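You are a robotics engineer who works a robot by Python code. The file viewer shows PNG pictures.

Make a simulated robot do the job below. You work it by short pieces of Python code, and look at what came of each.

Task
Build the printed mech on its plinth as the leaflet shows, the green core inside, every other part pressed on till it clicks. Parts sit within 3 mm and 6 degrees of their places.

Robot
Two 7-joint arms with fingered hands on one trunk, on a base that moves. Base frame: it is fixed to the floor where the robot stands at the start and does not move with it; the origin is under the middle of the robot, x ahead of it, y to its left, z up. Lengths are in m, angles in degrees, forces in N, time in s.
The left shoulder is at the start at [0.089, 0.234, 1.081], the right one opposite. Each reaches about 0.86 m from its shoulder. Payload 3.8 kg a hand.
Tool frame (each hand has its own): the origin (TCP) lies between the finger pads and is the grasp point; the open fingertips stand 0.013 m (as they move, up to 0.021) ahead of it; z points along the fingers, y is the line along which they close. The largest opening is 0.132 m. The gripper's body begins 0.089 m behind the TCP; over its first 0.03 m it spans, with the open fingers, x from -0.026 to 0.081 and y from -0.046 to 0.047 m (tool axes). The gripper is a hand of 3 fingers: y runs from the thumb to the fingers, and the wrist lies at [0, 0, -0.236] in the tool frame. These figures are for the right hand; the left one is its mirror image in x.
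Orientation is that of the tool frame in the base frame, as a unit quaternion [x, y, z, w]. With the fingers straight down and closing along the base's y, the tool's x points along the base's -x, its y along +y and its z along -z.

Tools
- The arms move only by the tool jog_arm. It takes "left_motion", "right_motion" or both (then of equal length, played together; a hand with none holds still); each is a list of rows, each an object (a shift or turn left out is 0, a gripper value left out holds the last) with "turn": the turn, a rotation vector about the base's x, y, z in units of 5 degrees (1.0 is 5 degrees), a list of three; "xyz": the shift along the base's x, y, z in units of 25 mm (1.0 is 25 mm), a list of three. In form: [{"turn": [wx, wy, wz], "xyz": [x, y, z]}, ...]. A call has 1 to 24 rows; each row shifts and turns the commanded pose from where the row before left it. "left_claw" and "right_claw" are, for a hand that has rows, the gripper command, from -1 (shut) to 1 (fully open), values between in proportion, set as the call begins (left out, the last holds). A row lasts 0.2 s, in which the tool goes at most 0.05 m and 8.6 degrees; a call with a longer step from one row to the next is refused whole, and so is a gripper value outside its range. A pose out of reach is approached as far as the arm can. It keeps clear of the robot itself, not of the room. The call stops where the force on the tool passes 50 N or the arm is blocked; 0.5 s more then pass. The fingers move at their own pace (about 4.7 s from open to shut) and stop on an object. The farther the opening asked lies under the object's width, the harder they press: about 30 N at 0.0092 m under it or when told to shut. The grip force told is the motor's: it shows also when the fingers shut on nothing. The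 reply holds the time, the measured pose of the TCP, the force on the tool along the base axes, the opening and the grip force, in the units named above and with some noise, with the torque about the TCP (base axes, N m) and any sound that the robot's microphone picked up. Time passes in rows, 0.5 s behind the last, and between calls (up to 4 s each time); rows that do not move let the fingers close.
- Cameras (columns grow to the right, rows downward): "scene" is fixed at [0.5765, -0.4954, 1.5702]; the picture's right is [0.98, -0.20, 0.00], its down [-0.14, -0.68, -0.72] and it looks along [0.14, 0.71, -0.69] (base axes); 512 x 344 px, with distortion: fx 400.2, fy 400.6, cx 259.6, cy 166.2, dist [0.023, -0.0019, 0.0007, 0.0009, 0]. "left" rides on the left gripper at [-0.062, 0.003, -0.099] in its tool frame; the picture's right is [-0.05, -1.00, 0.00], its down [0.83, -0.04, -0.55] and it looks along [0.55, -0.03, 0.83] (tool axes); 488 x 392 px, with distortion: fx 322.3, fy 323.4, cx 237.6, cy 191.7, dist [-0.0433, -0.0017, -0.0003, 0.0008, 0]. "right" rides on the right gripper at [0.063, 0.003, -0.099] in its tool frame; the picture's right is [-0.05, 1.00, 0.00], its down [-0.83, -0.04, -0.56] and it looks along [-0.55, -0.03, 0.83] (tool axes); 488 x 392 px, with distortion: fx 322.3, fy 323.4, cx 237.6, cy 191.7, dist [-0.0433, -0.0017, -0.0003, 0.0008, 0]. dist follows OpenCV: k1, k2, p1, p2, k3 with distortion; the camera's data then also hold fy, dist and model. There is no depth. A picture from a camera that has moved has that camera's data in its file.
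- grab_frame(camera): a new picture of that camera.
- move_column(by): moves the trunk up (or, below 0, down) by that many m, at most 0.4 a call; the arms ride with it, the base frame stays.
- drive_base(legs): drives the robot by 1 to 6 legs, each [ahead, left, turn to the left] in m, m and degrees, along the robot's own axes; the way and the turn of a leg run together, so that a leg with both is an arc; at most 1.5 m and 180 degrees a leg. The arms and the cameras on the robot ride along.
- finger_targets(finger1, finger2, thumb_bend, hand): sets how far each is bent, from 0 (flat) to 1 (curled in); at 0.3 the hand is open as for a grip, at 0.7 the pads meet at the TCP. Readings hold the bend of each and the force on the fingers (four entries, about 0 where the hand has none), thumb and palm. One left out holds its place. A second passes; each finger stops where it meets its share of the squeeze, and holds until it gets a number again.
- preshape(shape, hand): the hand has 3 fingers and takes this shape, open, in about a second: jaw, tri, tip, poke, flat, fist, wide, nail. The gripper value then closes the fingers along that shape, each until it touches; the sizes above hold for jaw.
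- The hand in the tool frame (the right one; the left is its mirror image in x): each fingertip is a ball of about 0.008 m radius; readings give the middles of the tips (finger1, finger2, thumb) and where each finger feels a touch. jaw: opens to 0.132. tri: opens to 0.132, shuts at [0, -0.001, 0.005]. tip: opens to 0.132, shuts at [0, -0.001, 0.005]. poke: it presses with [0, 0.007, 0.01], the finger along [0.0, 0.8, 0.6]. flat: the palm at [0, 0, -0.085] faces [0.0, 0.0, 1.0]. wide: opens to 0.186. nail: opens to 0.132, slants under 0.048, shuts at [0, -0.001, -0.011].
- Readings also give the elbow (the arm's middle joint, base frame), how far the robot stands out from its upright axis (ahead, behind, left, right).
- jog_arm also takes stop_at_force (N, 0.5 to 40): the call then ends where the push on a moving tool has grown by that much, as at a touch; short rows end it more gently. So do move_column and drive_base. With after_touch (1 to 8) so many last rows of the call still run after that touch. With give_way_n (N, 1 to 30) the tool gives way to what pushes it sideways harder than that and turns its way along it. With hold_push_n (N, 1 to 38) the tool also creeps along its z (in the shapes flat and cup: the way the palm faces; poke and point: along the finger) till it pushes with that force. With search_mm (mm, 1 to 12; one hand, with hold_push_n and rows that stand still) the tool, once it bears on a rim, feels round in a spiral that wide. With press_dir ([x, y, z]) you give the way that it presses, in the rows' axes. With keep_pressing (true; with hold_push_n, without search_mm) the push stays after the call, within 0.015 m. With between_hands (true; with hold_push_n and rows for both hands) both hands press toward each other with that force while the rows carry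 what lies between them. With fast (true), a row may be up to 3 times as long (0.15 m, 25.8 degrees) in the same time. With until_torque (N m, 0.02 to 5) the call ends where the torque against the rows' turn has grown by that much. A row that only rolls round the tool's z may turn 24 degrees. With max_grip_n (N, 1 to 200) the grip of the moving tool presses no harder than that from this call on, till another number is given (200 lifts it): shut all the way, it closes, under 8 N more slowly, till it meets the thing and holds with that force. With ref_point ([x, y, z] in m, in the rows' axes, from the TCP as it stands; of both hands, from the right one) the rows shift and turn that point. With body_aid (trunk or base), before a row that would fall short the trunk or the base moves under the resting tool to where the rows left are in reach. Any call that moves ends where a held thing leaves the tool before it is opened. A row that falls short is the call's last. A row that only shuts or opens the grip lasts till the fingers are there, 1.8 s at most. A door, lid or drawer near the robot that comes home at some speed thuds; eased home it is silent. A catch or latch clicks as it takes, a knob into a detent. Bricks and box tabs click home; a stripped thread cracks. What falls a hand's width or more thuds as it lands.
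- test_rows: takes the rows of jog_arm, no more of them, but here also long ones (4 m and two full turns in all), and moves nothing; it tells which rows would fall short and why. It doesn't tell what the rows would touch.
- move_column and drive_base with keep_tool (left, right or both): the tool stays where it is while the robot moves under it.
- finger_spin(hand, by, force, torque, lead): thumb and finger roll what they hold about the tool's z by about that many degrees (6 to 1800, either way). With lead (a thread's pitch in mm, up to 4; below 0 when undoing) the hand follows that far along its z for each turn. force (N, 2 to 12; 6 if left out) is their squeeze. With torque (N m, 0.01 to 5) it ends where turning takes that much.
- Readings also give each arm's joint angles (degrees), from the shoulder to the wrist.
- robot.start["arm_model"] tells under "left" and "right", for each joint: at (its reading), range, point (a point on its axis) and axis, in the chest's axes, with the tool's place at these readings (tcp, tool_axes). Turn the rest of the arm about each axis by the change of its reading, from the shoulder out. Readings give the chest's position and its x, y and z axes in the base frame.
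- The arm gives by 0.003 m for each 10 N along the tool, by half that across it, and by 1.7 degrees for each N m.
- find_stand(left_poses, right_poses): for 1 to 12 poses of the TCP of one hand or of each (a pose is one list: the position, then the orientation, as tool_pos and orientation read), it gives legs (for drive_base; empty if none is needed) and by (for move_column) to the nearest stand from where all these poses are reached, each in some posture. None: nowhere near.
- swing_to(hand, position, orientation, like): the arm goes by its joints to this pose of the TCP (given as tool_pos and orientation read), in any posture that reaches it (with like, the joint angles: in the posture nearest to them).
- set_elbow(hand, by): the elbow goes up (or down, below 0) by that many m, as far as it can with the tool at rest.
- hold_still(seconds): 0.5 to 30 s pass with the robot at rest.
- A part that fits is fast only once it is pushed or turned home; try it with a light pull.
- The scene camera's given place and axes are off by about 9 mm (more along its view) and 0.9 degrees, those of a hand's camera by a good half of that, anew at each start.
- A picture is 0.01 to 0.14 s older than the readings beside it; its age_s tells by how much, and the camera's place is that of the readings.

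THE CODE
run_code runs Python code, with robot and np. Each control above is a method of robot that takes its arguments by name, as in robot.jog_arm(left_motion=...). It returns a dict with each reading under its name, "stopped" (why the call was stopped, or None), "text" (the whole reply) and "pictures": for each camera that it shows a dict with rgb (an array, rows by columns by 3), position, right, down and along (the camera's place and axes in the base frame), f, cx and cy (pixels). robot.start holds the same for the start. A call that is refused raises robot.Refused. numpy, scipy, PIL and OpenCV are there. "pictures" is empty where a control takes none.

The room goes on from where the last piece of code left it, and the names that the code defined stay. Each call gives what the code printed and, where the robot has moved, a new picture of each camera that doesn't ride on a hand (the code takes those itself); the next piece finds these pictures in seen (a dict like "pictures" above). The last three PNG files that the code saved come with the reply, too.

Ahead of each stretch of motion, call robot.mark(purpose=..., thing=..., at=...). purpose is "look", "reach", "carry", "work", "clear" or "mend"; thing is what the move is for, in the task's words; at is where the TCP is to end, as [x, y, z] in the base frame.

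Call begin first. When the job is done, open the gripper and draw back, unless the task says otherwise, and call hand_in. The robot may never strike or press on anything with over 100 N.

Request:
begin()

```text
The code runs in /workdir/runs/start0.
clock: 0.0
left_tool_pos: [0.475, 0.2623, 1.0811]
left_orientation: [0.0, 1.0, 0.0, 0.001]
left_wrist_force: [-0.2, -0.7, 0.1]
left_torque: [0.0, -0.01, 0.04]
left_opening: 0.1321
left_finger_force: 0.1
left_shape: jaw
left_bend: [0.3, 0.3, 0.3]
left_finger forces: [0.0, 0.0, 0.1, 0.0, 0.1, 0.0]
left_fingertips: [[-0.0114, 0.0743, 0.0046], [0.0128, 0.0735, 0.0047], [0.0005, -0.0749, 0.0038]]
left_joint angles: [123.0, 78.8, -58.1, 97.5, -68.7, 115.0, -36.1]
left_elbow: [0.2937, 0.463, 1.1823]
right_tool_pos: [0.476, -0.1757, 1.0929]
right_orientation: [0.0, 1.0, 0.0, -0.001]
right_wrist_force: [0.0, 0.5, 0.2]
right_torque: [-0.02, 0.03, -0.03]
right_opening: 0.1319
right_finger_force: 0.1
right_shape: jaw
right_bend: [0.3, 0.3, 0.3]
right_finger forces: [0.0, 0.0, 0.0, 0.1, 0.0, 0.1]
right_fingertips: [[0.0118, 0.0739, 0.0044], [-0.012, 0.0742, 0.0058], [0.0001, -0.0748, 0.004]]
right_joint angles: [127.5, 66.1, -58.3, 95.0, -68.0, 115.2, 155.3]
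right_elbow: [0.342, -0.4003, 1.1902]
trunk travel left (down, up): [-0.372, 0.11]
robot x, y, heading: [0.0003, 0.0016, -0.1]
stands out: [0.562, 0.28, 0.532, 0.478]
chest position: [0.0431, 0.0004, 1.0712]
chest axes: [[0.8903, 0.0, -0.4553], [0.0, 1.0, 0.0], [0.4553, 0.0, 0.8903]]
at 0 s; pictures: scene
```

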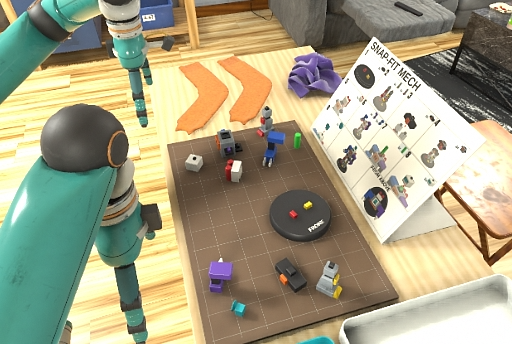

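```python
from PIL import Image
import cv2, os
print(robot.start.keys())
print(robot.start['arm_model'])
def save(pic,name,scale=2,crop=None):
    im=Image.fromarray(np.asarray(pic['rgb']).astype(np.uint8))
    if crop: im=im.crop(crop)
    im=im.resize((int(im.width*scale),int(im.height*scale)),Image.LANCZOS); im.save(name)
P={}
for c in ['scene','left','right']:
    r=robot.grab_frame(camera=c)
    p=r['pictures'][c]; P[c]=p
    print(c,{k:v for k,v in p.items() if k!='rgb'})
    save(p,c+'0.png',3 if c=='scene' else 2)
print(r['text'])
```

```text
dict_keys(['stopped', 'text', 'clock', 'left_tool_pos', 'left_orientation', 'left_wrist_force', 'left_torque', 'left_opening', 'left_finger_force', 'left_shape', 'left_bend', 'left_finger forces', 'left_fingertips', 'left_joint angles', 'left_elbow', 'right_tool_pos', 'right_orientation', 'right_wrist_force', 'right_torque', 'right_opening', 'right_finger_force', 'right_shape', 'right_bend', 'right_finger forces', 'right_fingertips', 'right_joint angles', 'right_elbow', 'trunk travel left (down, up)', 'robot x, y, heading', 'stands out', 'chest position', 'chest axes', 'pictures', 'arm_model'])
{'left': {'at': [123.04, 78.78, -58.13, 97.53, -68.73, 114.99, -36.11], 'range': [[-66.0, 170.0], [-23.0, 147.0], [-147.0, 147.0], [2.0, 144.0], [-164.0, 164.0], [-115.0, 115.0], [-172.0, 172.0]], 'point': [[0.02, 0.1739, 0.0], [0.0371, 0.2336, 0.0301], [0.0757, 0.3075, 0.0792], [0.1757, 0.4609, 0.2143], [0.2157, 0.4112, 0.2909], [0.273, 0.2631, 0.4164], [0.298, 0.2631, 0.3674]], 'axis': [[0.0, -0.9553, -0.2955], [-0.5451, -0.2477, 0.8009], [-0.3989, -0.7636, -0.5077], [0.8523, -0.1044, -0.5125], [-0.2832, 0.7318, -0.6199], [0.719, 0.5897, 0.3677], [-0.4557, 0.0005, 0.8902]], 'slides': [False, False, False, False, False, False, False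], 'tcp': [0.3807, 0.263, 0.206], 'tool_axes': [[-0.8902, -0.0004, -0.4557], [-0.0001, 1.0, -0.0006], [0.4557, -0.0005, -0.8902]]}, 'right': {'at': [127.51, 66.13, -58.34, 94.98, -67.98, 115.16, 155.26], 'range': [[-66.0, 170.0], [-23.0, 147.0], [-147.0, 147.0], [2.0, 144.0], [-164.0, 164.0], [-115.0, 115.0], [-172.0, 172.0]], 'point': [[0.02, -0.1739, 0.0], [0.0362, -0.2332, 0.0314], [0.0866, -0.2915, 0.0899], [0.2098, -0.4045, 0.2443], [0.2393, -0.342, 0.3162], [0.2683, -0.1756, 0.4277], [0.2934, -0.1756, 0.3787]], 'axis': [[0.0, -0.9553, 0.2955], [0.6089, -0.2344, -0.7578], [0.5211, -0.6022, 0.6049], [-0.8322, -0.2011, 0.5167], [0.1436, 0.822, 0.5511], [-0.8085, 0.4186, -0.4137], [0.4555, 0.0001, -0.8902]], 'slides': [False, False, False, False, False, False, False], 'tcp': [0.376, -0.1756, 0.2173], 'tool_axes': [[-0.8902, 0.0002, -0.4555], [0.0001, 1.0, 0.0001], [0.4555, 0.0001, -0.8902]]}}
scene {'position': array([ 0.5765, -0.4954,  1.5702]), 'right': array([ 0.9797, -0.2006,  0.    ]), 'down': array([-0.1389, -0.6784, -0.7214]), 'along': array([ 0.1447,  0.7068, -0.6925]), 'f': 400.2, 'cx': 259.6, 'cy': 166.2, 'fy': 400.6, 'dist': array([ 0.023 , -0.0019,  0.0007,  0.0009,  0.    ]), 'model': 'radial', 'age_s': 0.026}
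left {'position': array([0.5352, 0.2673, 1.1805]), 'right': array([ 0.053 , -0.9986,  0.0024]), 'down': array([-0.831 , -0.0427,  0.5547]), 'along': array([-0.5538, -0.0314, -0.832 ]), 'f': 322.3, 'cx': 237.6, 'cy': 191.7, 'fy': 323.4, 'dist': array([-0.0433, -0.0017, -0.0003,  0.0008,  0.    ]), 'model': 'radial', 'age_s': 0.024}
right {'position': array([ 0.4127, -0.1723,  1.1915]), 'right': array([0.0524, 0.9986, 0.0011]), 'down': array([ 0.8312, -0.0443,  0.5542]), 'along': array([ 0.5535, -0.0282, -0.8323]), 'f': 322.3, 'cx': 237.6, 'cy': 191.7, 'fy': 323.4, 'dist': array([-0.0433, -0.0017, -0.0003,  0.0008,  0.    ]), 'model': 'radial', 'age_s': 0.05}
taken
at 0 s; pictures: scene0.png, left0.png, right0.png
```

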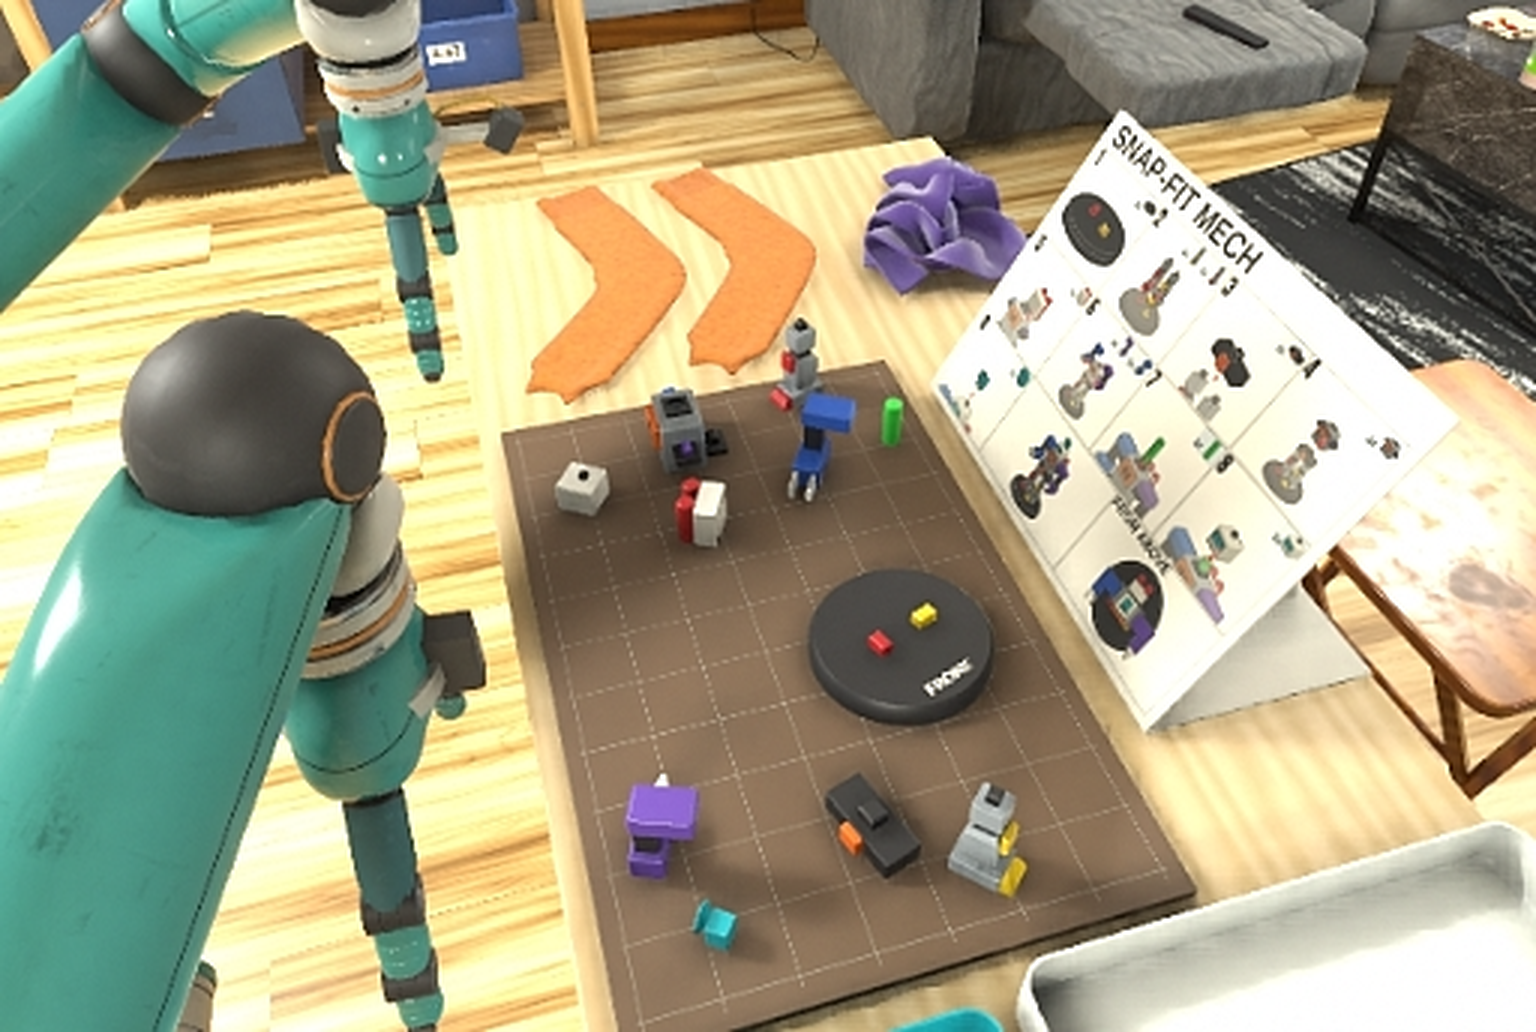

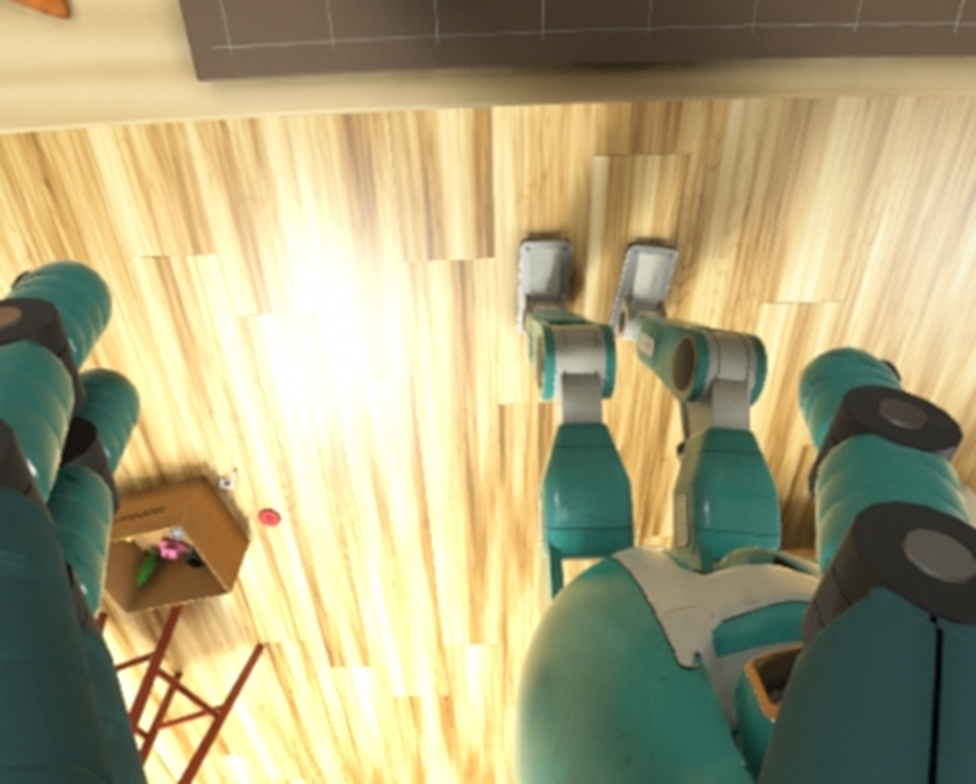

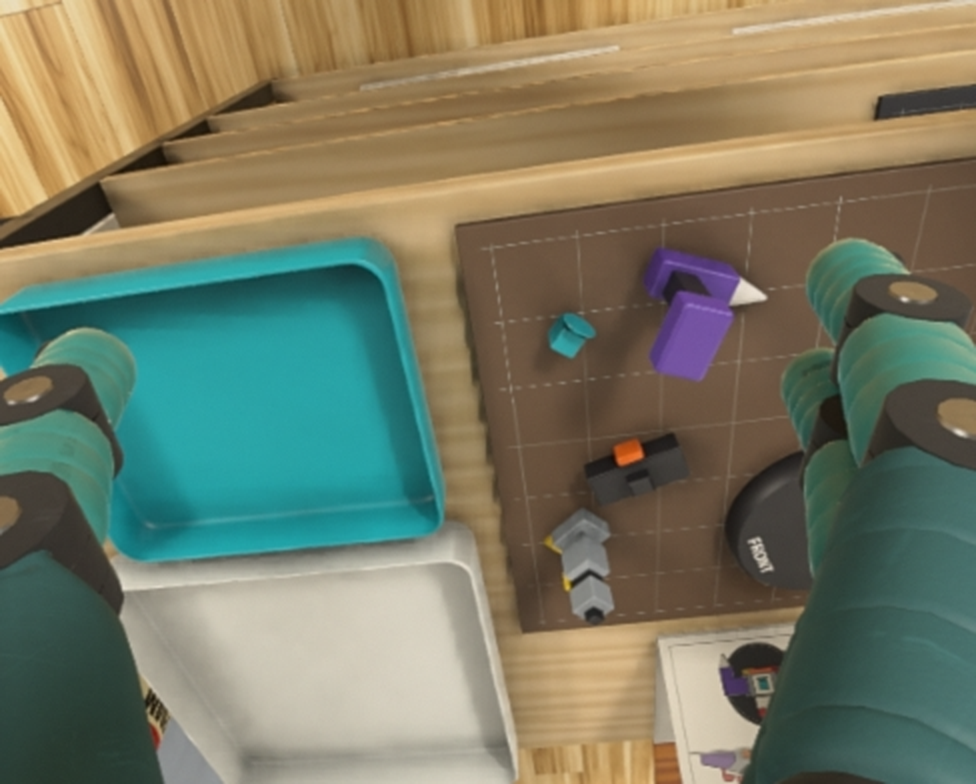

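```python
def avg(c,n=8):
    acc=None
    for i in range(n):
        p=robot.grab_frame(camera=c)['pictures'][c]
        a=np.asarray(p['rgb']).astype(float)
        acc=a if acc is None else acc+a
    q=dict(p); q['rgb']=acc/n
    return q
S0=avg('scene',16)
def savef(pic,name,scale=2,crop=None):
    a=np.clip(np.asarray(pic['rgb'],float),0,255).astype(np.float32)
    if crop: a=a[crop[1]:crop[3],crop[0]:crop[2]]
    a=cv2.resize(a,None,fx=scale,fy=scale,interpolation=cv2.INTER_CUBIC)
    Image.fromarray(np.clip(a,0,255).astype(np.uint8)).save(name)
src=np.float32([[373.5,36.5],[486,139.5],[383,242.5],[310.5,128.5]])
dst=np.float32([[0,0],[1400,0],[1400,1000],[0,1000]])
H=cv2.getPerspectiveTransform(src,dst)
w=cv2.warpPerspective(S0['rgb'].astype(np.float32),H,(1400,1000),flags=cv2.INTER_CUBIC)
Image.fromarray(np.clip(w,0,255).astype(np.uint8)).save('leaf.png')
savef(S0,'a.png',8,(170,95,320,195))
savef(S0,'b.png',7,(195,180,360,330))
print(robot.grab_frame(camera='scene')['text'])
```

```text
taken
at 0 s; pictures: leaf.png, a.png, b.png
```

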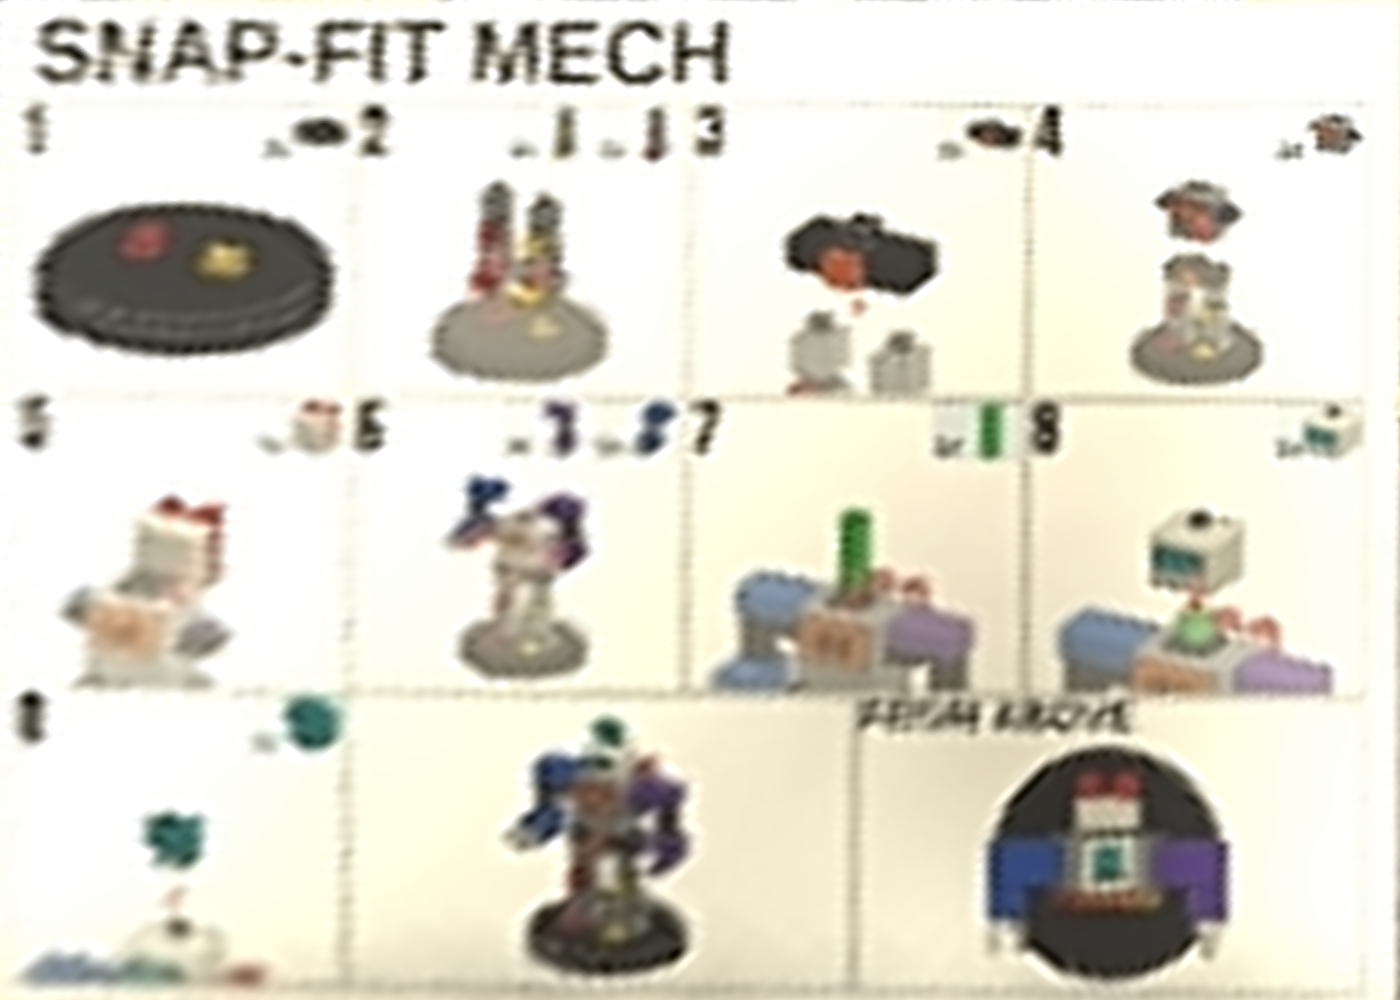

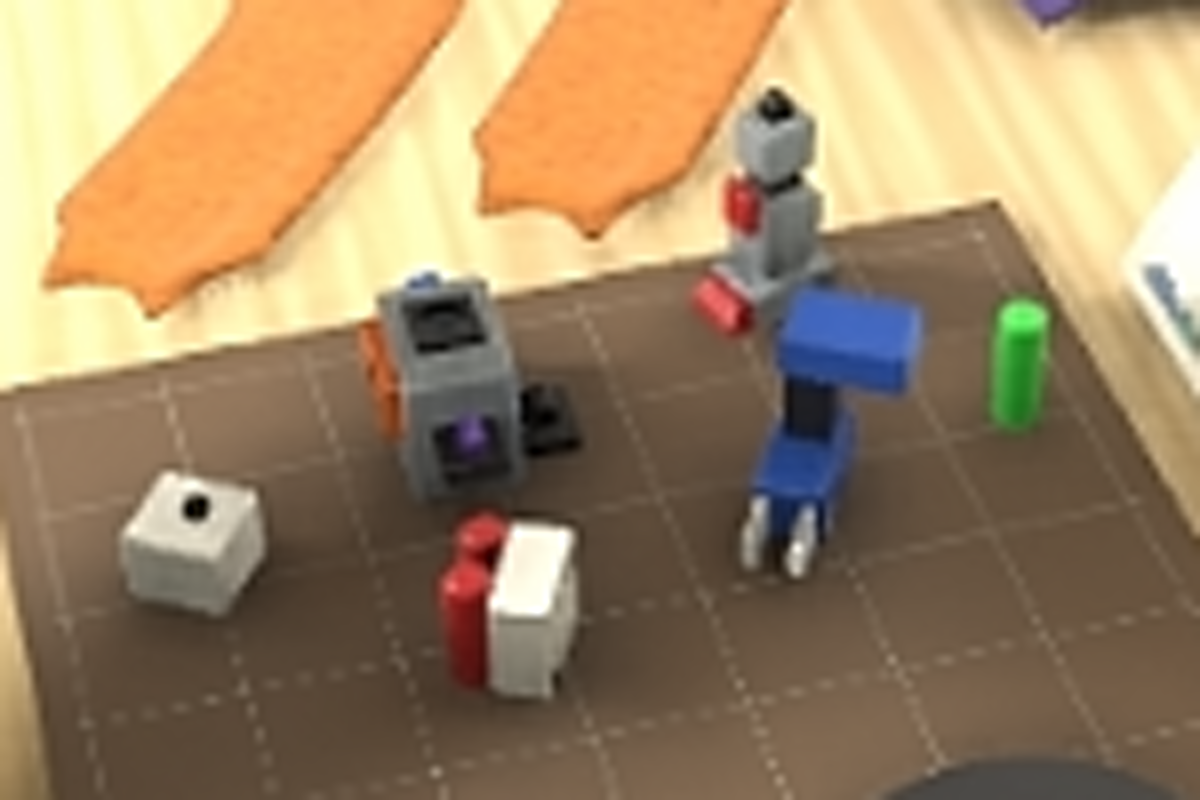

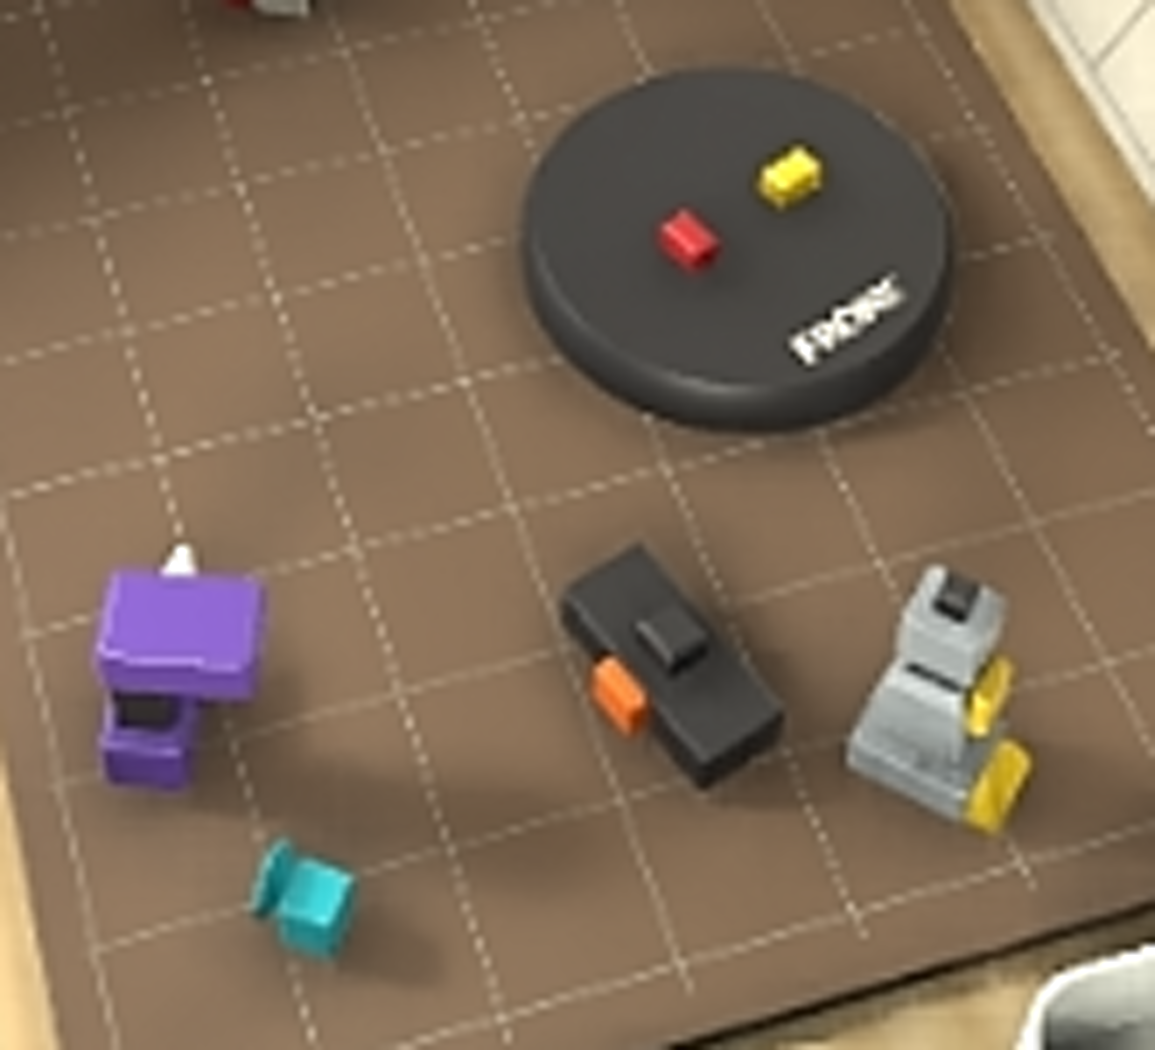

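```python
from scipy.spatial.transform import Rotation as Rot
from scipy.optimize import least_squares
np.set_printoptions(precision=4,suppress=True,linewidth=160)
def Kof(p): return np.array([[p['f'],0,p['cx']],[0,p['fy'],p['cy']],[0,0,1.]])
def Rof(p): return np.array([p['right'],p['down'],p['along']]).T
def ray(p,uv):
    n=cv2.undistortPoints(np.array(uv,float).reshape(-1,1,2),Kof(p),np.array(p['dist'],float)).reshape(-1,2)
    d=np.c_[n,np.ones(len(n))]@Rof(p).T
    return d/np.linalg.norm(d,axis=1)[:,None]
def proj(p,X):
    X=np.array(X,float).reshape(-1,3)
    c=(X-np.array(p['position']))@Rof(p)
    x=c[:,0]/c[:,2];y=c[:,1]/c[:,2];r2=x*x+y*y
    k1,k2,p1,p2,k3=p['dist']
    f=1+k1*r2+k2*r2*r2+k3*r2**3
    xd=x*f+2*p1*x*y+p2*(r2+2*x*x); yd=y*f+p1*(r2+2*y*y)+2*p2*x*y
    return np.c_[p['f']*xd+p['cx'],p['fy']*yd+p['cy']]
def onz(p,uv,z):
    d=ray(p,uv);o=np.array(p['position'])
    return o+d*((z-o[2])/d[:,2])[:,None]
def tri(obs):
    A=np.zeros((3,3));b=np.zeros(3)
    for p,uv in obs:
        d=ray(p,uv)[0];M=np.eye(3)-np.outer(d,d);A+=M;b+=M@np.array(p['position'])
    X=np.linalg.solve(A,b)
    return X,[np.round(proj(p,X)[0]-uv,1) for p,uv in obs]
R0=avg('right',10);L0=avg('left',10)
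print(tri([(S0,(398,296.5)),(R0,(261.5,315.5))]))
print(tri([(S0,(167.3,144.3)),(L0,(98.5,39.5))]))
print(tri([(S0,(331.5,264.5)),(R0,(297.5,308))]))
print(tri([(S0,(220.5,258)),(R0,(383,148))]))
savef(R0,'a.png',5,(215,70,488,330))
savef(S0,'b.png',5,(155,110,410,344))
savef(L0,'c.png',3,(0,0,488,80))
```

```text
(array([ 0.9283, -0.1568,  0.8265]), [array([ 0.1, -1.1]), array([-1. , -0.7])])
(array([0.4856, 0.4035, 0.829 ]), [array([-2.7, -0.1]), array([-0.3, -8. ])])
(array([ 0.7942, -0.1107,  0.9115]), [array([ 0.1, -1. ]), array([-1.1, -0.8])])
(array([ 0.5918, -0.0064,  0.8392]), [array([ 0.1, -0.9]), array([-1.4, -0.7])])
at 0 s; pictures: a.png, b.png, c.png
```

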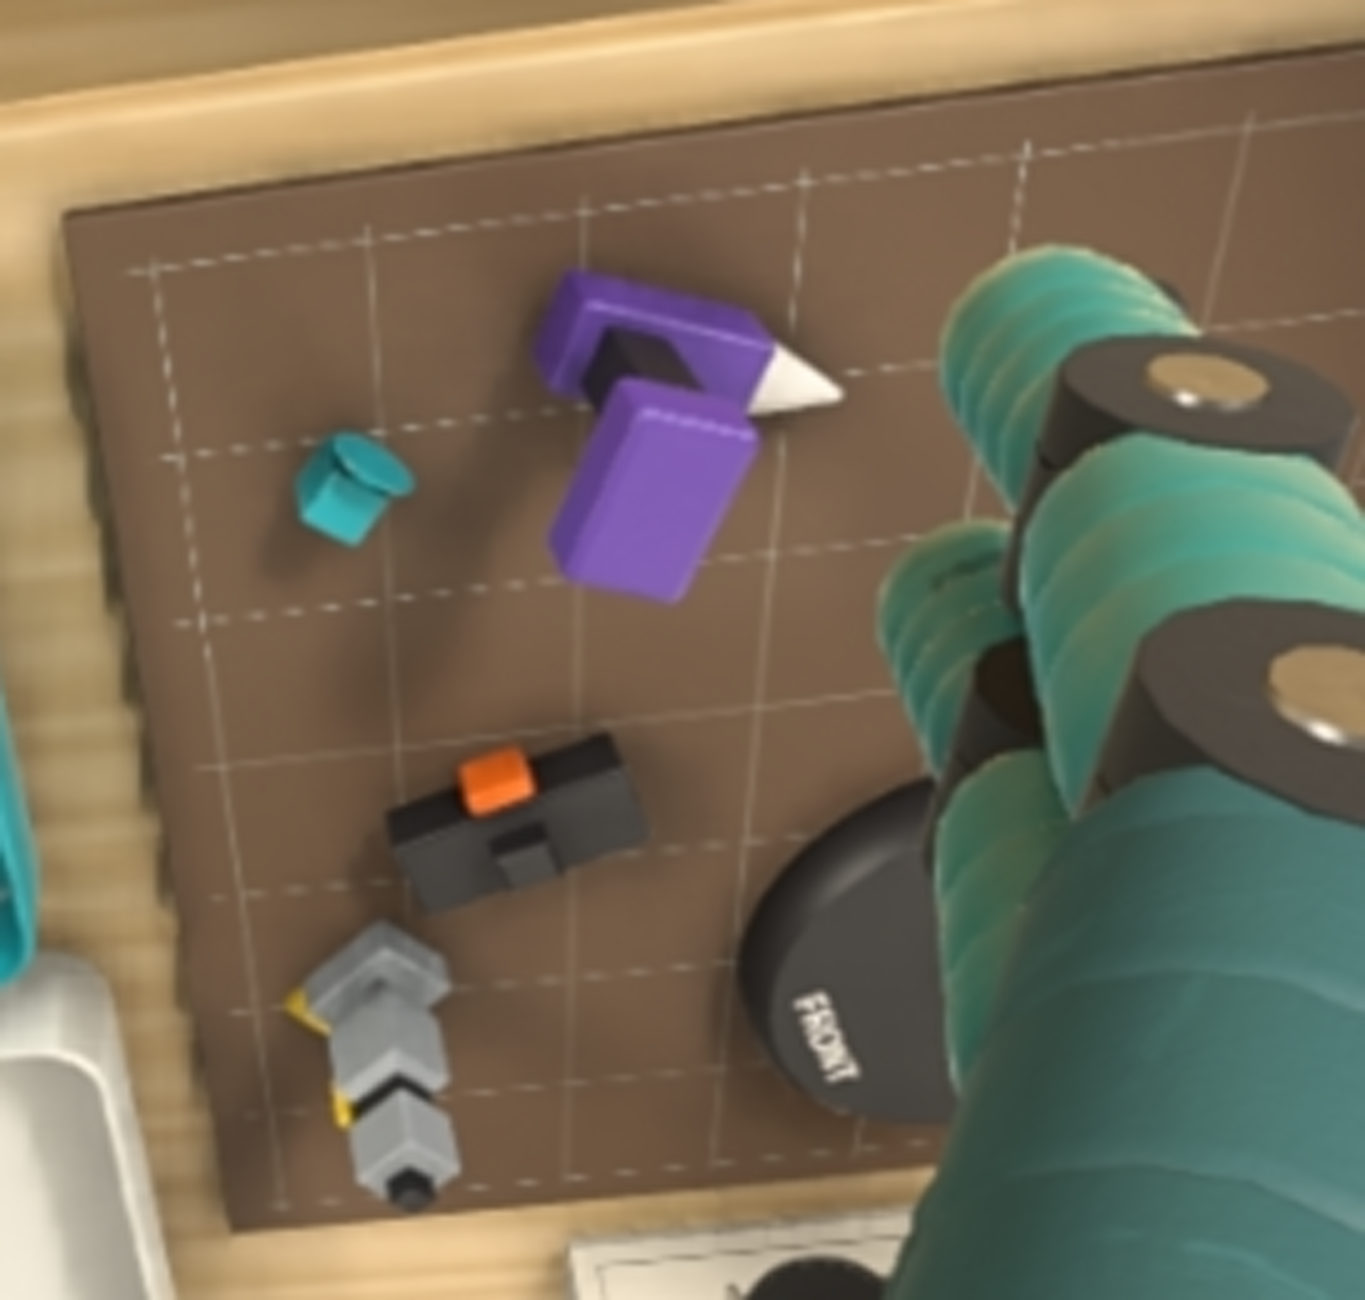

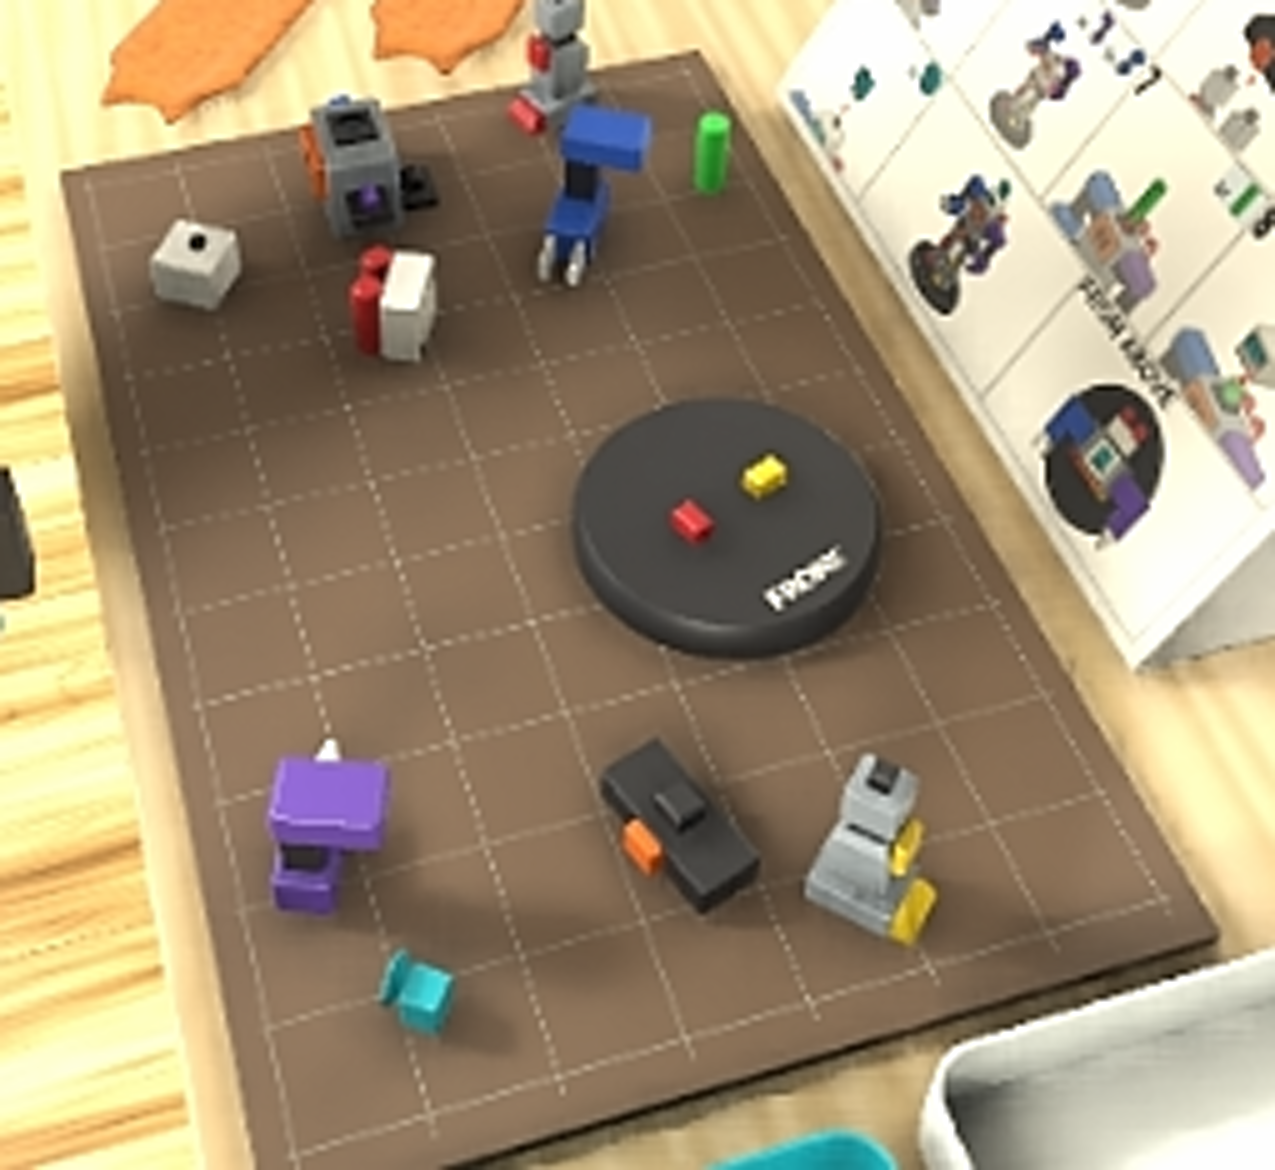

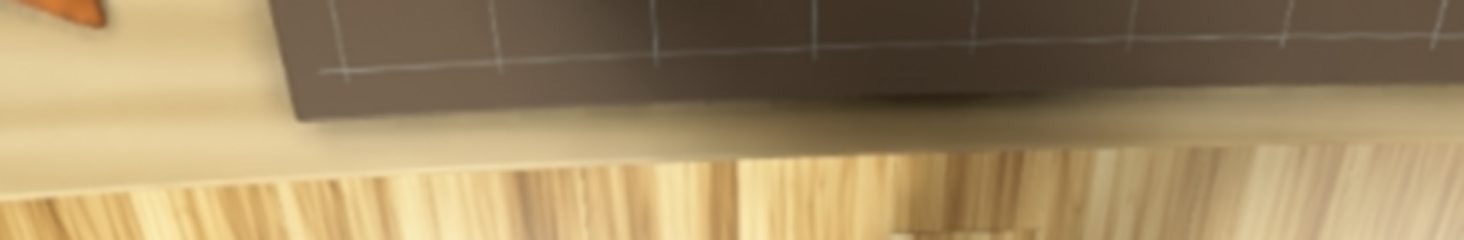

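```python
def un(uv,crop,s): return (np.array(uv,float)+0.5)/s-0.5+np.array(crop[:2])
gs={(0,0):(295,1157),(0,1):(268,1027),(0,2):(242,911),(0,4):(198,706),(0,5):(180,613),(0,6):(162,528),(0,7):(146,450),(0,11):(88,187),(7,0):(1160,900),(6,0):(1047,937),(5,0):(930,970),(4,0):(812,1007),(3,0):(686,1043),(2,0):(560,1080),(7,2):(1043,693),(7,4):(945,520),(7,11):(688,71)}
gr={(0,0):(157,269),(0,1):(370,240),(0,2):(585,211),(0,3):(804,183),(0,4):(1026,154),(1,0):(181,456),(2,0):(202,621),(3,0):(222,767),(2,3):(771,553),(3,3):(757,708),(7,0):(280,1205),(7,2):(567,1178),(7,3):(713,1163)}
gl={(0,11):(345,71),(0,10):(498,63),(0,9):(656,55),(0,8):(814,48),(0,7):(973,43),(0,6):(1130,38),(0,5):(1284,36),(0,4):(1436,35)}
for k,v in gs.items(): print('s',k,onz(S0,un(v,(155,110),5),0.827)[0])
for k,v in gr.items(): print('r',k,onz(R0,un(v,(215,70),5),0.827)[0])
for k,v in gl.items(): print('l',k,onz(L0,un(v,(0,0),3),0.827)[0])
```

```text
s (0, 0) [ 0.5559 -0.1737  0.827 ]
s (0, 1) [ 0.5516 -0.1224  0.827 ]
s (0, 2) [ 0.5466 -0.0719  0.827 ]
s (0, 4) [0.5374 0.0295 0.827 ]
s (0, 5) [0.5335 0.0816 0.827 ]
s (0, 6) [0.529  0.1332 0.827 ]
s (0, 7) [0.5248 0.1843 0.827 ]
s (0, 11) [0.5059 0.3892 0.827 ]
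s (7, 0) [ 0.9111 -0.1409  0.827 ]
s (6, 0) [ 0.8602 -0.1471  0.827 ]
s (5, 0) [ 0.8097 -0.1512  0.827 ]
s (4, 0) [ 0.7596 -0.1566  0.827 ]
s (3, 0) [ 0.7079 -0.1608  0.827 ]
s (2, 0) [ 0.6575 -0.1652  0.827 ]
s (7, 2) [ 0.9032 -0.0381  0.827 ]
s (7, 4) [0.8952 0.0634 0.827 ]
s (7, 11) [0.865 0.424 0.827]
r (0, 0) [ 0.5582 -0.1695  0.827 ]
r (0, 1) [ 0.5536 -0.119   0.827 ]
r (0, 2) [ 0.5489 -0.0687  0.827 ]
r (0, 3) [ 0.5444 -0.018   0.827 ]
r (0, 4) [0.5396 0.0332 0.827 ]
r (1, 0) [ 0.6088 -0.1653  0.827 ]
r (2, 0) [ 0.6598 -0.1611  0.827 ]
r (3, 0) [ 0.7111 -0.1565  0.827 ]
r (2, 3) [ 0.6461 -0.0086  0.827 ]
r (3, 3) [ 0.6981 -0.0036  0.827 ]
r (7, 0) [ 0.9164 -0.1385  0.827 ]
r (7, 2) [ 0.9073 -0.0356  0.827 ]
r (7, 3) [0.9024 0.0161 0.827 ]
l (0, 11) [0.4934 0.3865 0.827 ]
l (0, 10) [0.4977 0.3355 0.827 ]
l (0, 9) [0.5025 0.2837 0.827 ]
l (0, 8) [0.5073 0.2324 0.827 ]
l (0, 7) [0.5119 0.1808 0.827 ]
l (0, 6) [0.5168 0.1296 0.827 ]
l (0, 5) [0.5213 0.0786 0.827 ]
l (0, 4) [0.5261 0.027  0.827 ]
at 0 s; pictures: none, as the robot has not moved
```

```python
from scipy.ndimage import map_coordinates, gaussian_filter, gaussian_filter1d
G=0.05
def T_(R,t):
    T=np.eye(4);T[:3,:3]=R;T[:3,3]=t;return T
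def Tv(v): return T_(Rot.from_rotvec(v[:3]).as_matrix(),v[3:6])
def vT(T): return np.r_[Rot.from_matrix(T[:3,:3]).as_rotvec(),T[:3,3]]
def camT(p): return T_(Rot.from_matrix(Rof(p)).as_matrix(),np.array(p['position']))
def withT(p,T):
    q=dict(p);q['position']=T[:3,3].copy();q['right']=T[:3,0].copy();q['down']=T[:3,1].copy();q['along']=T[:3,2].copy();return q
def ap(T,X): return np.array(X,float)@T[:3,:3].T+T[:3,3]
inv=np.linalg.inv
def Rz(d): return Rot.from_euler('z',d,degrees=True).as_matrix()
def gridobs(p,rng=4):
    # p: camera in mat frame
    rgb=np.asarray(p['rgb'],float);g=rgb[...,1]*0.5+rgb[...,2]*0.5;h,w=g.shape
    pts=[];dirs=[]
    for i in range(8):
        for j in range(11):
            for f in (0.3,0.7): pts.append([i*G,(j+f)*G,0]);dirs.append([0,1,0])
    for j in range(12):
        for i in range(7):
            for f in (0.3,0.7): pts.append([(i+f)*G,j*G,0]);dirs.append([1,0,0])
    out=[]
    for X,d in zip(np.array(pts),np.array(dirs,float)):
        cc=(X-p['position'])@Rof(p)
        if cc[2]<0.03 or abs(cc[0]/cc[2])>1 or abs(cc[1]/cc[2])>1: continue
        L=proj(p,X+np.linspace(-0.01,0.01,15)[:,None]*d);c=L[7];t=L[-1]-L[0];t/=np.linalg.norm(t);n=np.array([-t[1],t[0]])
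        wd=max(2.5,0.0012*p['f']/cc[2]+1.5)
        s=np.arange(-rng-wd,rng+wd+.01,0.25)
        Q=L[:,None,:]+s[None,:,None]*n
        if Q[...,0].min()<0 or Q[...,1].min()<0 or Q[...,0].max()>w-1 or Q[...,1].max()>h-1: continue
        A=map_coordinates(g,[Q[...,1],Q[...,0]],order=1);pr=gaussian_filter1d(A.mean(0),2)
        k=int(wd*4)
        sc=pr[k:-k]-np.maximum(pr[:-2*k],pr[2*k:]);m=np.argmax(sc)+k
        if sc.max()<4 or abs(pr[m-k]-pr[m+k])>5 or A[:,m-k].std()>5 or A[:,m+k].std()>5: continue
        q=Q[7,m-k];col=rgb[int(q[1]),int(q[0])]
        if not(col[0]>col[1]*1.05 and col[1]>col[2]*1.02 and col[0]<175 and col[0]<col[1]*1.6): continue
        ww=np.clip(pr[m-k:m+k+1]-np.linspace(pr[m-k],pr[m+k],2*k+1)-0.3*sc.max(),0,None)
        off=(ww*s[m-k:m+k+1]).sum()/ww.sum()
        out.append(np.r_[X,c+off*n,n])
    return np.array(out)
def gres(p,o): return ((proj(p,o[:,:3])-o[:,3:5])*o[:,5:7]).sum(1)
def fitgrid(p,T,rngs=(6,3,2)):
    for rng in rngs:
        o=gridobs(withT(p,T),rng)
        r=least_squares(lambda v:np.r_[gres(withT(p,T@Tv(v)),o),v*5],np.zeros(6),loss='soft_l1',f_scale=0.3)
        T=T@Tv(r.x)
    e=gres(withT(p,T),o)
    o=o[abs(e)<1.0]
    return T,o,np.sqrt(np.mean(e[abs(e)<1]**2))
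def pnp(p,g,crop,s):
    X=np.array([[k[0]*G,k[1]*G,0] for k in g]);U=np.array([un(v,crop,s) for v in g.values()])
    T0=inv(TM)@camT(p)
    r=least_squares(lambda v:np.r_[(proj(withT(p,T0@Tv(v)),X)-U).ravel(),v*30],np.zeros(6))
    return T0@Tv(r.x)
TM=T_(Rz(5.2),[0.555,-0.169,0.838])
Ts,os_,e=fitgrid(S0,pnp(S0,gs,(155,110),5),(2,2));print(len(os_),e)
Tr,or_,e=fitgrid(R0,pnp(R0,gr,(215,70),5),(2,2));print(len(or_),e)
for p,T in((S0,Ts),(R0,Tr)):
    M=camT(p)@inv(T);print(M[:3,3],Rot.from_matrix(M[:3,:3]).as_euler('xyz',degrees=True))
Sm=withT(S0,Ts);Rm=withT(R0,Tr)
def sb(uv): return un(uv,(195,180),7)
def sa(uv): return un(uv,(170,95),8)
def ra(uv): return un(uv,(215,70),5)
for n,a,b in [('pel1',(638,543),(650,835)),('pel2',(785,712),(432,913)),('pel3',(706,765),(394,848)),('pel4',(560,594),(623,768)),('legtop',(957,590),(411,1192)),
  ('pur1',(263,578),(678,600)),('pur2',(253,668),(570,577)),('pur3',(100,657),(640,408)),('pur4',(117,573),(756,432)),('spike',(182,546),(845,393)),('dish',(356,874),(385,497)),('dish2',(335,925),(355,546)),('dish3',(281,908),(305,515))]:
    print(n,tri([(Sm,sb(a)),(Rm,ra(b))]))
```

```text
164 0.10500537028783644
70 0.13154049182796407
[ 0.5562 -0.1789  0.8403] [ 0.3915 -0.3638  5.036 ]
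[ 0.5551 -0.1703  0.834 ] [ 0.246  -0.2954  5.173 ]
pel1 (array([0.1784, 0.1172, 0.0163]), [array([-0. ,  0.1]), array([0.1, 0.1])])
pel2 (array([0.2008, 0.055 , 0.0145]), [array([ 0. , -0.3]), array([-0.3, -0.2])])
pel3 (array([0.1733, 0.0453, 0.0155]), [array([ 0. , -0.2]), array([-0.2, -0.1])])
pel4 (array([0.1511, 0.1077, 0.0176]), [array([ 0. , -0.4]), array([-0.5, -0.3])])
legtop (array([0.2372, 0.0387, 0.083 ]), [array([-0. ,  0.5]), array([0.6, 0.4])])
pur1 (array([0.0638, 0.105 , 0.0678]), [array([-0. ,  0.2]), array([0.4, 0.2])])
pur2 (array([0.0554, 0.0814, 0.0656]), [array([ 0.1, -0.3]), array([-0.4, -0.2])])
pur3 (array([0.0167, 0.0953, 0.0666]), [array([-0. ,  0.1]), array([0.1, 0.1])])
pur4 (array([0.0262, 0.1196, 0.0655]), [array([-0. ,  0.2]), array([0.3, 0.2])])
spike (array([0.0494, 0.1596, 0.0103]), [array([ 0. , -0.2]), array([-0.3, -0.1])])
dish (array([ 0.0731,  0.0518, -0.0059]), [array([-0.2,  0.5]), array([0.6, 0.5])])
dish2 (array([0.0662, 0.0353, 0.0173]), [array([ 1.2, -3.6]), array([-4.5, -3.2])])
dish3 (array([0.0483, 0.0277, 0.0385]), [array([ 0.1, -0.2]), array([-0.2, -0.2])])
at 0 s; pictures: none, as the robot has not moved
```

```python
TM=T_(Rz(5.15),[0.553,-0.172,0.837])
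def vh(p,base,top,z0=0):
    B=onz(p,base,z0)[0];d=ray(p,top)[0];o=p['position']
    t=((B-o)[:2]@d[:2])/(d[:2]@d[:2]);return B,o+t*d
print('core',vh(Sm,sa((1014,420)),sa((1023,314))))
print('head',vh(Sm,sa((226,616)),sa((222,560))))
print('torso',vh(Sm,sa((420,500)),sa((403,383))),vh(Sm,sa((523,484)),sa((513,368))))
print('pack',vh(Sm,sa((498,694)),sa((490,612))))
print('plinth',vh(Sm,sb((760,432)),sb((760,390))))
def show(n,p,uv,z):
    X=onz(p,uv,z)[0];print(n,X,ap(TM,X));return X
show('redleg',Sm,sa((773,100)),0.083)
show('redtab',Sm,sb((688,232)),0.024);show('yeltab',Sm,sb((791,170)),0.024)
show('front',Sm,sb((848,320)),0.016)
show('headpeg',Sm,sa((195,503)),0.03)
show('torso',Sm,sa((446,325)),0.05)
show('pack',Sm,sa((533,568)),0.036)
for uv in [(797,289),(920,306),(906,357),(778,342)]: show('blue',Sm,sa(uv),0.066)
show('core',Sm,sa((1014,420)),0)
show('dish',Sm,sb((317,893)),0.016)
for X in [(0.2372,0.0387,0.083),(0.176,0.081,0.016),(0.04,0.1,0.066)]: print(ap(TM,X))
show('leafBL',Sm,(310.5,128.5),-0.004);show('leafBR',Sm,(383,242.5),-0.004)
print(onz(L0,[(272,120),(325,122)],0.03), onz(L0,[(290,162),(365,165)],0.4))
print('edge',onz(L0,[(0,66),(487,47)],0.832),onz(R0,[(0,124),(487,54)],0.832))
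```

```text
core (array([0.3267, 0.4505, 0.    ]), array([0.3269, 0.4504, 0.0472]))
head (array([0.05  , 0.4349, 0.    ]), array([0.0515, 0.4348, 0.0248]))
torso (array([0.1222, 0.4704, 0.    ]), array([0.1203, 0.4707, 0.052 ])) (array([0.1571, 0.468 , 0.    ]), array([0.1563, 0.4682, 0.0514]))
pack (array([0.1259, 0.3757, 0.    ]), array([0.1253, 0.3758, 0.0366]))
plinth (array([0.2326, 0.1542, 0.    ]), array([0.2312, 0.1549, 0.0217]))
redleg [0.2679 0.5424 0.083 ] [0.7711 0.3923 0.92  ]
redtab [0.2306 0.218  0.024 ] [0.7631 0.0659 0.861 ]
yeltab [0.272  0.2328 0.024 ] [0.803  0.0843 0.861 ]
front [0.2695 0.1759 0.016 ] [0.8056 0.0274 0.853 ]
headpeg [0.0475 0.4579 0.03  ] [0.5592 0.2883 0.867 ]
torso [0.1407 0.4975 0.05  ] [0.6485 0.3361 0.887 ]
pack [0.1429 0.3913 0.036 ] [0.6602 0.2305 0.873 ]
blue [0.2515 0.4629 0.066 ] [0.762  0.3117 0.903 ]
blue [0.2872 0.443  0.066 ] [0.7993 0.295  0.903 ]
blue [0.2745 0.4202 0.066 ] [0.7887 0.2711 0.903 ]
blue [0.2376 0.4392 0.066 ] [0.7502 0.2867 0.903 ]
core [0.3267 0.4505 0.    ] [0.838 0.306 0.837]
dish [0.0601 0.0397 0.016 ] [ 0.6093 -0.127   0.853 ]
[ 0.7858 -0.1122  0.92  ]
[ 0.721  -0.0755  0.853 ]
[ 0.5839 -0.0688  0.903 ]
leafBL [ 0.3963  0.5189 -0.004 ] [0.9011 0.3804 0.833 ]
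leafBR [ 0.4002  0.1038 -0.004 ] [ 0.9423 -0.0327  0.833 ]
[[ 0.0973  0.1123  0.03  ]
 [ 0.1005 -0.0884  0.03  ]] [[ 0.1207  0.0993  0.4   ]
 [ 0.1226 -0.1109  0.4   ]]
edge [[0.4495 0.5141 0.832 ]
 [0.495  0.0067 0.832 ]] [[ 0.539  -0.4656  0.832 ]
 [ 0.4891  0.0924  0.832 ]]
at 0 s; pictures: none, as the robot has not moved
```

```python
def Rdown(psi):
    y=np.array([np.cos(np.radians(psi)),np.sin(np.radians(psi)),0]);z=np.array([0,0,-1.]);return np.array([np.cross(y,z),y,z]).T
def pose(p,psi): return [float(x) for x in p]+[float(x) for x in Rot.from_matrix(Rdown(psi)).as_quat()]
rp=[pose((0.786,-0.112,0.87),142),pose((0.803,0.084,0.89),115),pose((0.721,-0.075,0.846),205),pose((0.783,0.075,0.95),295),pose((0.584,-0.069,0.895),255),pose((0.82,0.09,1.04),115),pose((0.609,-0.127,0.847),242),pose((0.783,0.075,1.08),115)]
lp=[pose((0.771,0.392,0.87),25),pose((0.763,0.066,0.89),115),pose((0.648,0.336,0.88),0),pose((0.783,0.075,1.03),115),pose((0.66,0.23,0.86),60),pose((0.77,0.105,1.03),25),pose((0.838,0.306,0.875),90),pose((0.783,0.075,1.08),115),pose((0.559,0.288,0.85),145)]
r=robot.find_stand(left_poses=lp,right_poses=rp);print(r)
print(robot.find_stand(right_poses=rp))
print(robot.find_stand(left_poses=lp))
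AM=robot.start['arm_model']
def fk(h,q):
    m=AM[h];T=np.eye(4);pts=[]
    for a,p,ax,qq in zip(m['at'],m['point'],m['axis'],q):
        ax=np.array(ax)/np.linalg.norm(ax);p=np.array(p);pts.append(ap(T,p))
        R=Rot.from_rotvec(ax*np.radians(qq-a)).as_matrix();T=T@T_(R,p-R@p)
    return T@T_(Rot.from_matrix(np.array(m['tool_axes']).T).as_matrix(),m['tcp']),np.array(pts)
def chestT(r): return T_(np.array(r['chest axes']).T,r['chest position'])
for h in('left','right'):
    T,pts=fk(h,AM[h]['at']);print(chestT(robot.start)@T);print(ap(chestT(robot.start),pts));print(np.linalg.norm(np.diff(pts,axis=0),axis=1))
```

```text
{'stopped': None, 'text': 'legs: None\nby: None', 'legs': None, 'by': None, 'pictures': {}}
{'stopped': None, 'text': 'legs: [[0.15, 0.15, 0.0], [0.0, 0.0, 30.0]]\nby: 0.0', 'legs': [[0.15, 0.15, 0.0], [0.0, 0.0, 30.0]], 'by': 0.0, 'pictures': {}}
{'stopped': None, 'text': 'legs: [[0.15, 0.0, 0.0], [0.0, 0.0, -30.0]]\nby: 0.0', 'legs': [[0.15, 0.0, 0.0], [0.0, 0.0, -30.0]], 'by': 0.0, 'pictures': {}}
[[-1.     -0.0004  0.0004  0.4758]
 [-0.0004  1.     -0.0005  0.2634]
 [-0.0004 -0.0005 -1.      1.0813]
 [ 0.      0.      0.      1.    ]]
[[0.0609 0.1743 1.0621]
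 [0.0898 0.234  1.0811]
 [0.1466 0.3079 1.1072]
 [0.2971 0.4613 1.182 ]
 [0.3676 0.4116 1.232 ]
 [0.4757 0.2635 1.3176]
 [0.4757 0.2635 1.2626]]
[0.069  0.0968 0.2276 0.0997 0.2024 0.055 ]
[[-1.      0.0002  0.0002  0.4768]
 [ 0.0002  1.      0.0001 -0.1752]
 [-0.0002  0.0001 -1.      1.0935]
 [ 0.      0.      0.      1.    ]]
[[ 0.0609 -0.1735  1.0621]
 [ 0.0896 -0.2328  1.0827]
 [ 0.1611 -0.2911  1.1118]
 [ 0.3411 -0.4041  1.1932]
 [ 0.4001 -0.3416  1.2438]
 [ 0.4767 -0.1752  1.3298]
 [ 0.4767 -0.1752  1.2748]]
[0.069  0.0968 0.2276 0.0997 0.2024 0.0551]
at 0 s; pictures: scene
```

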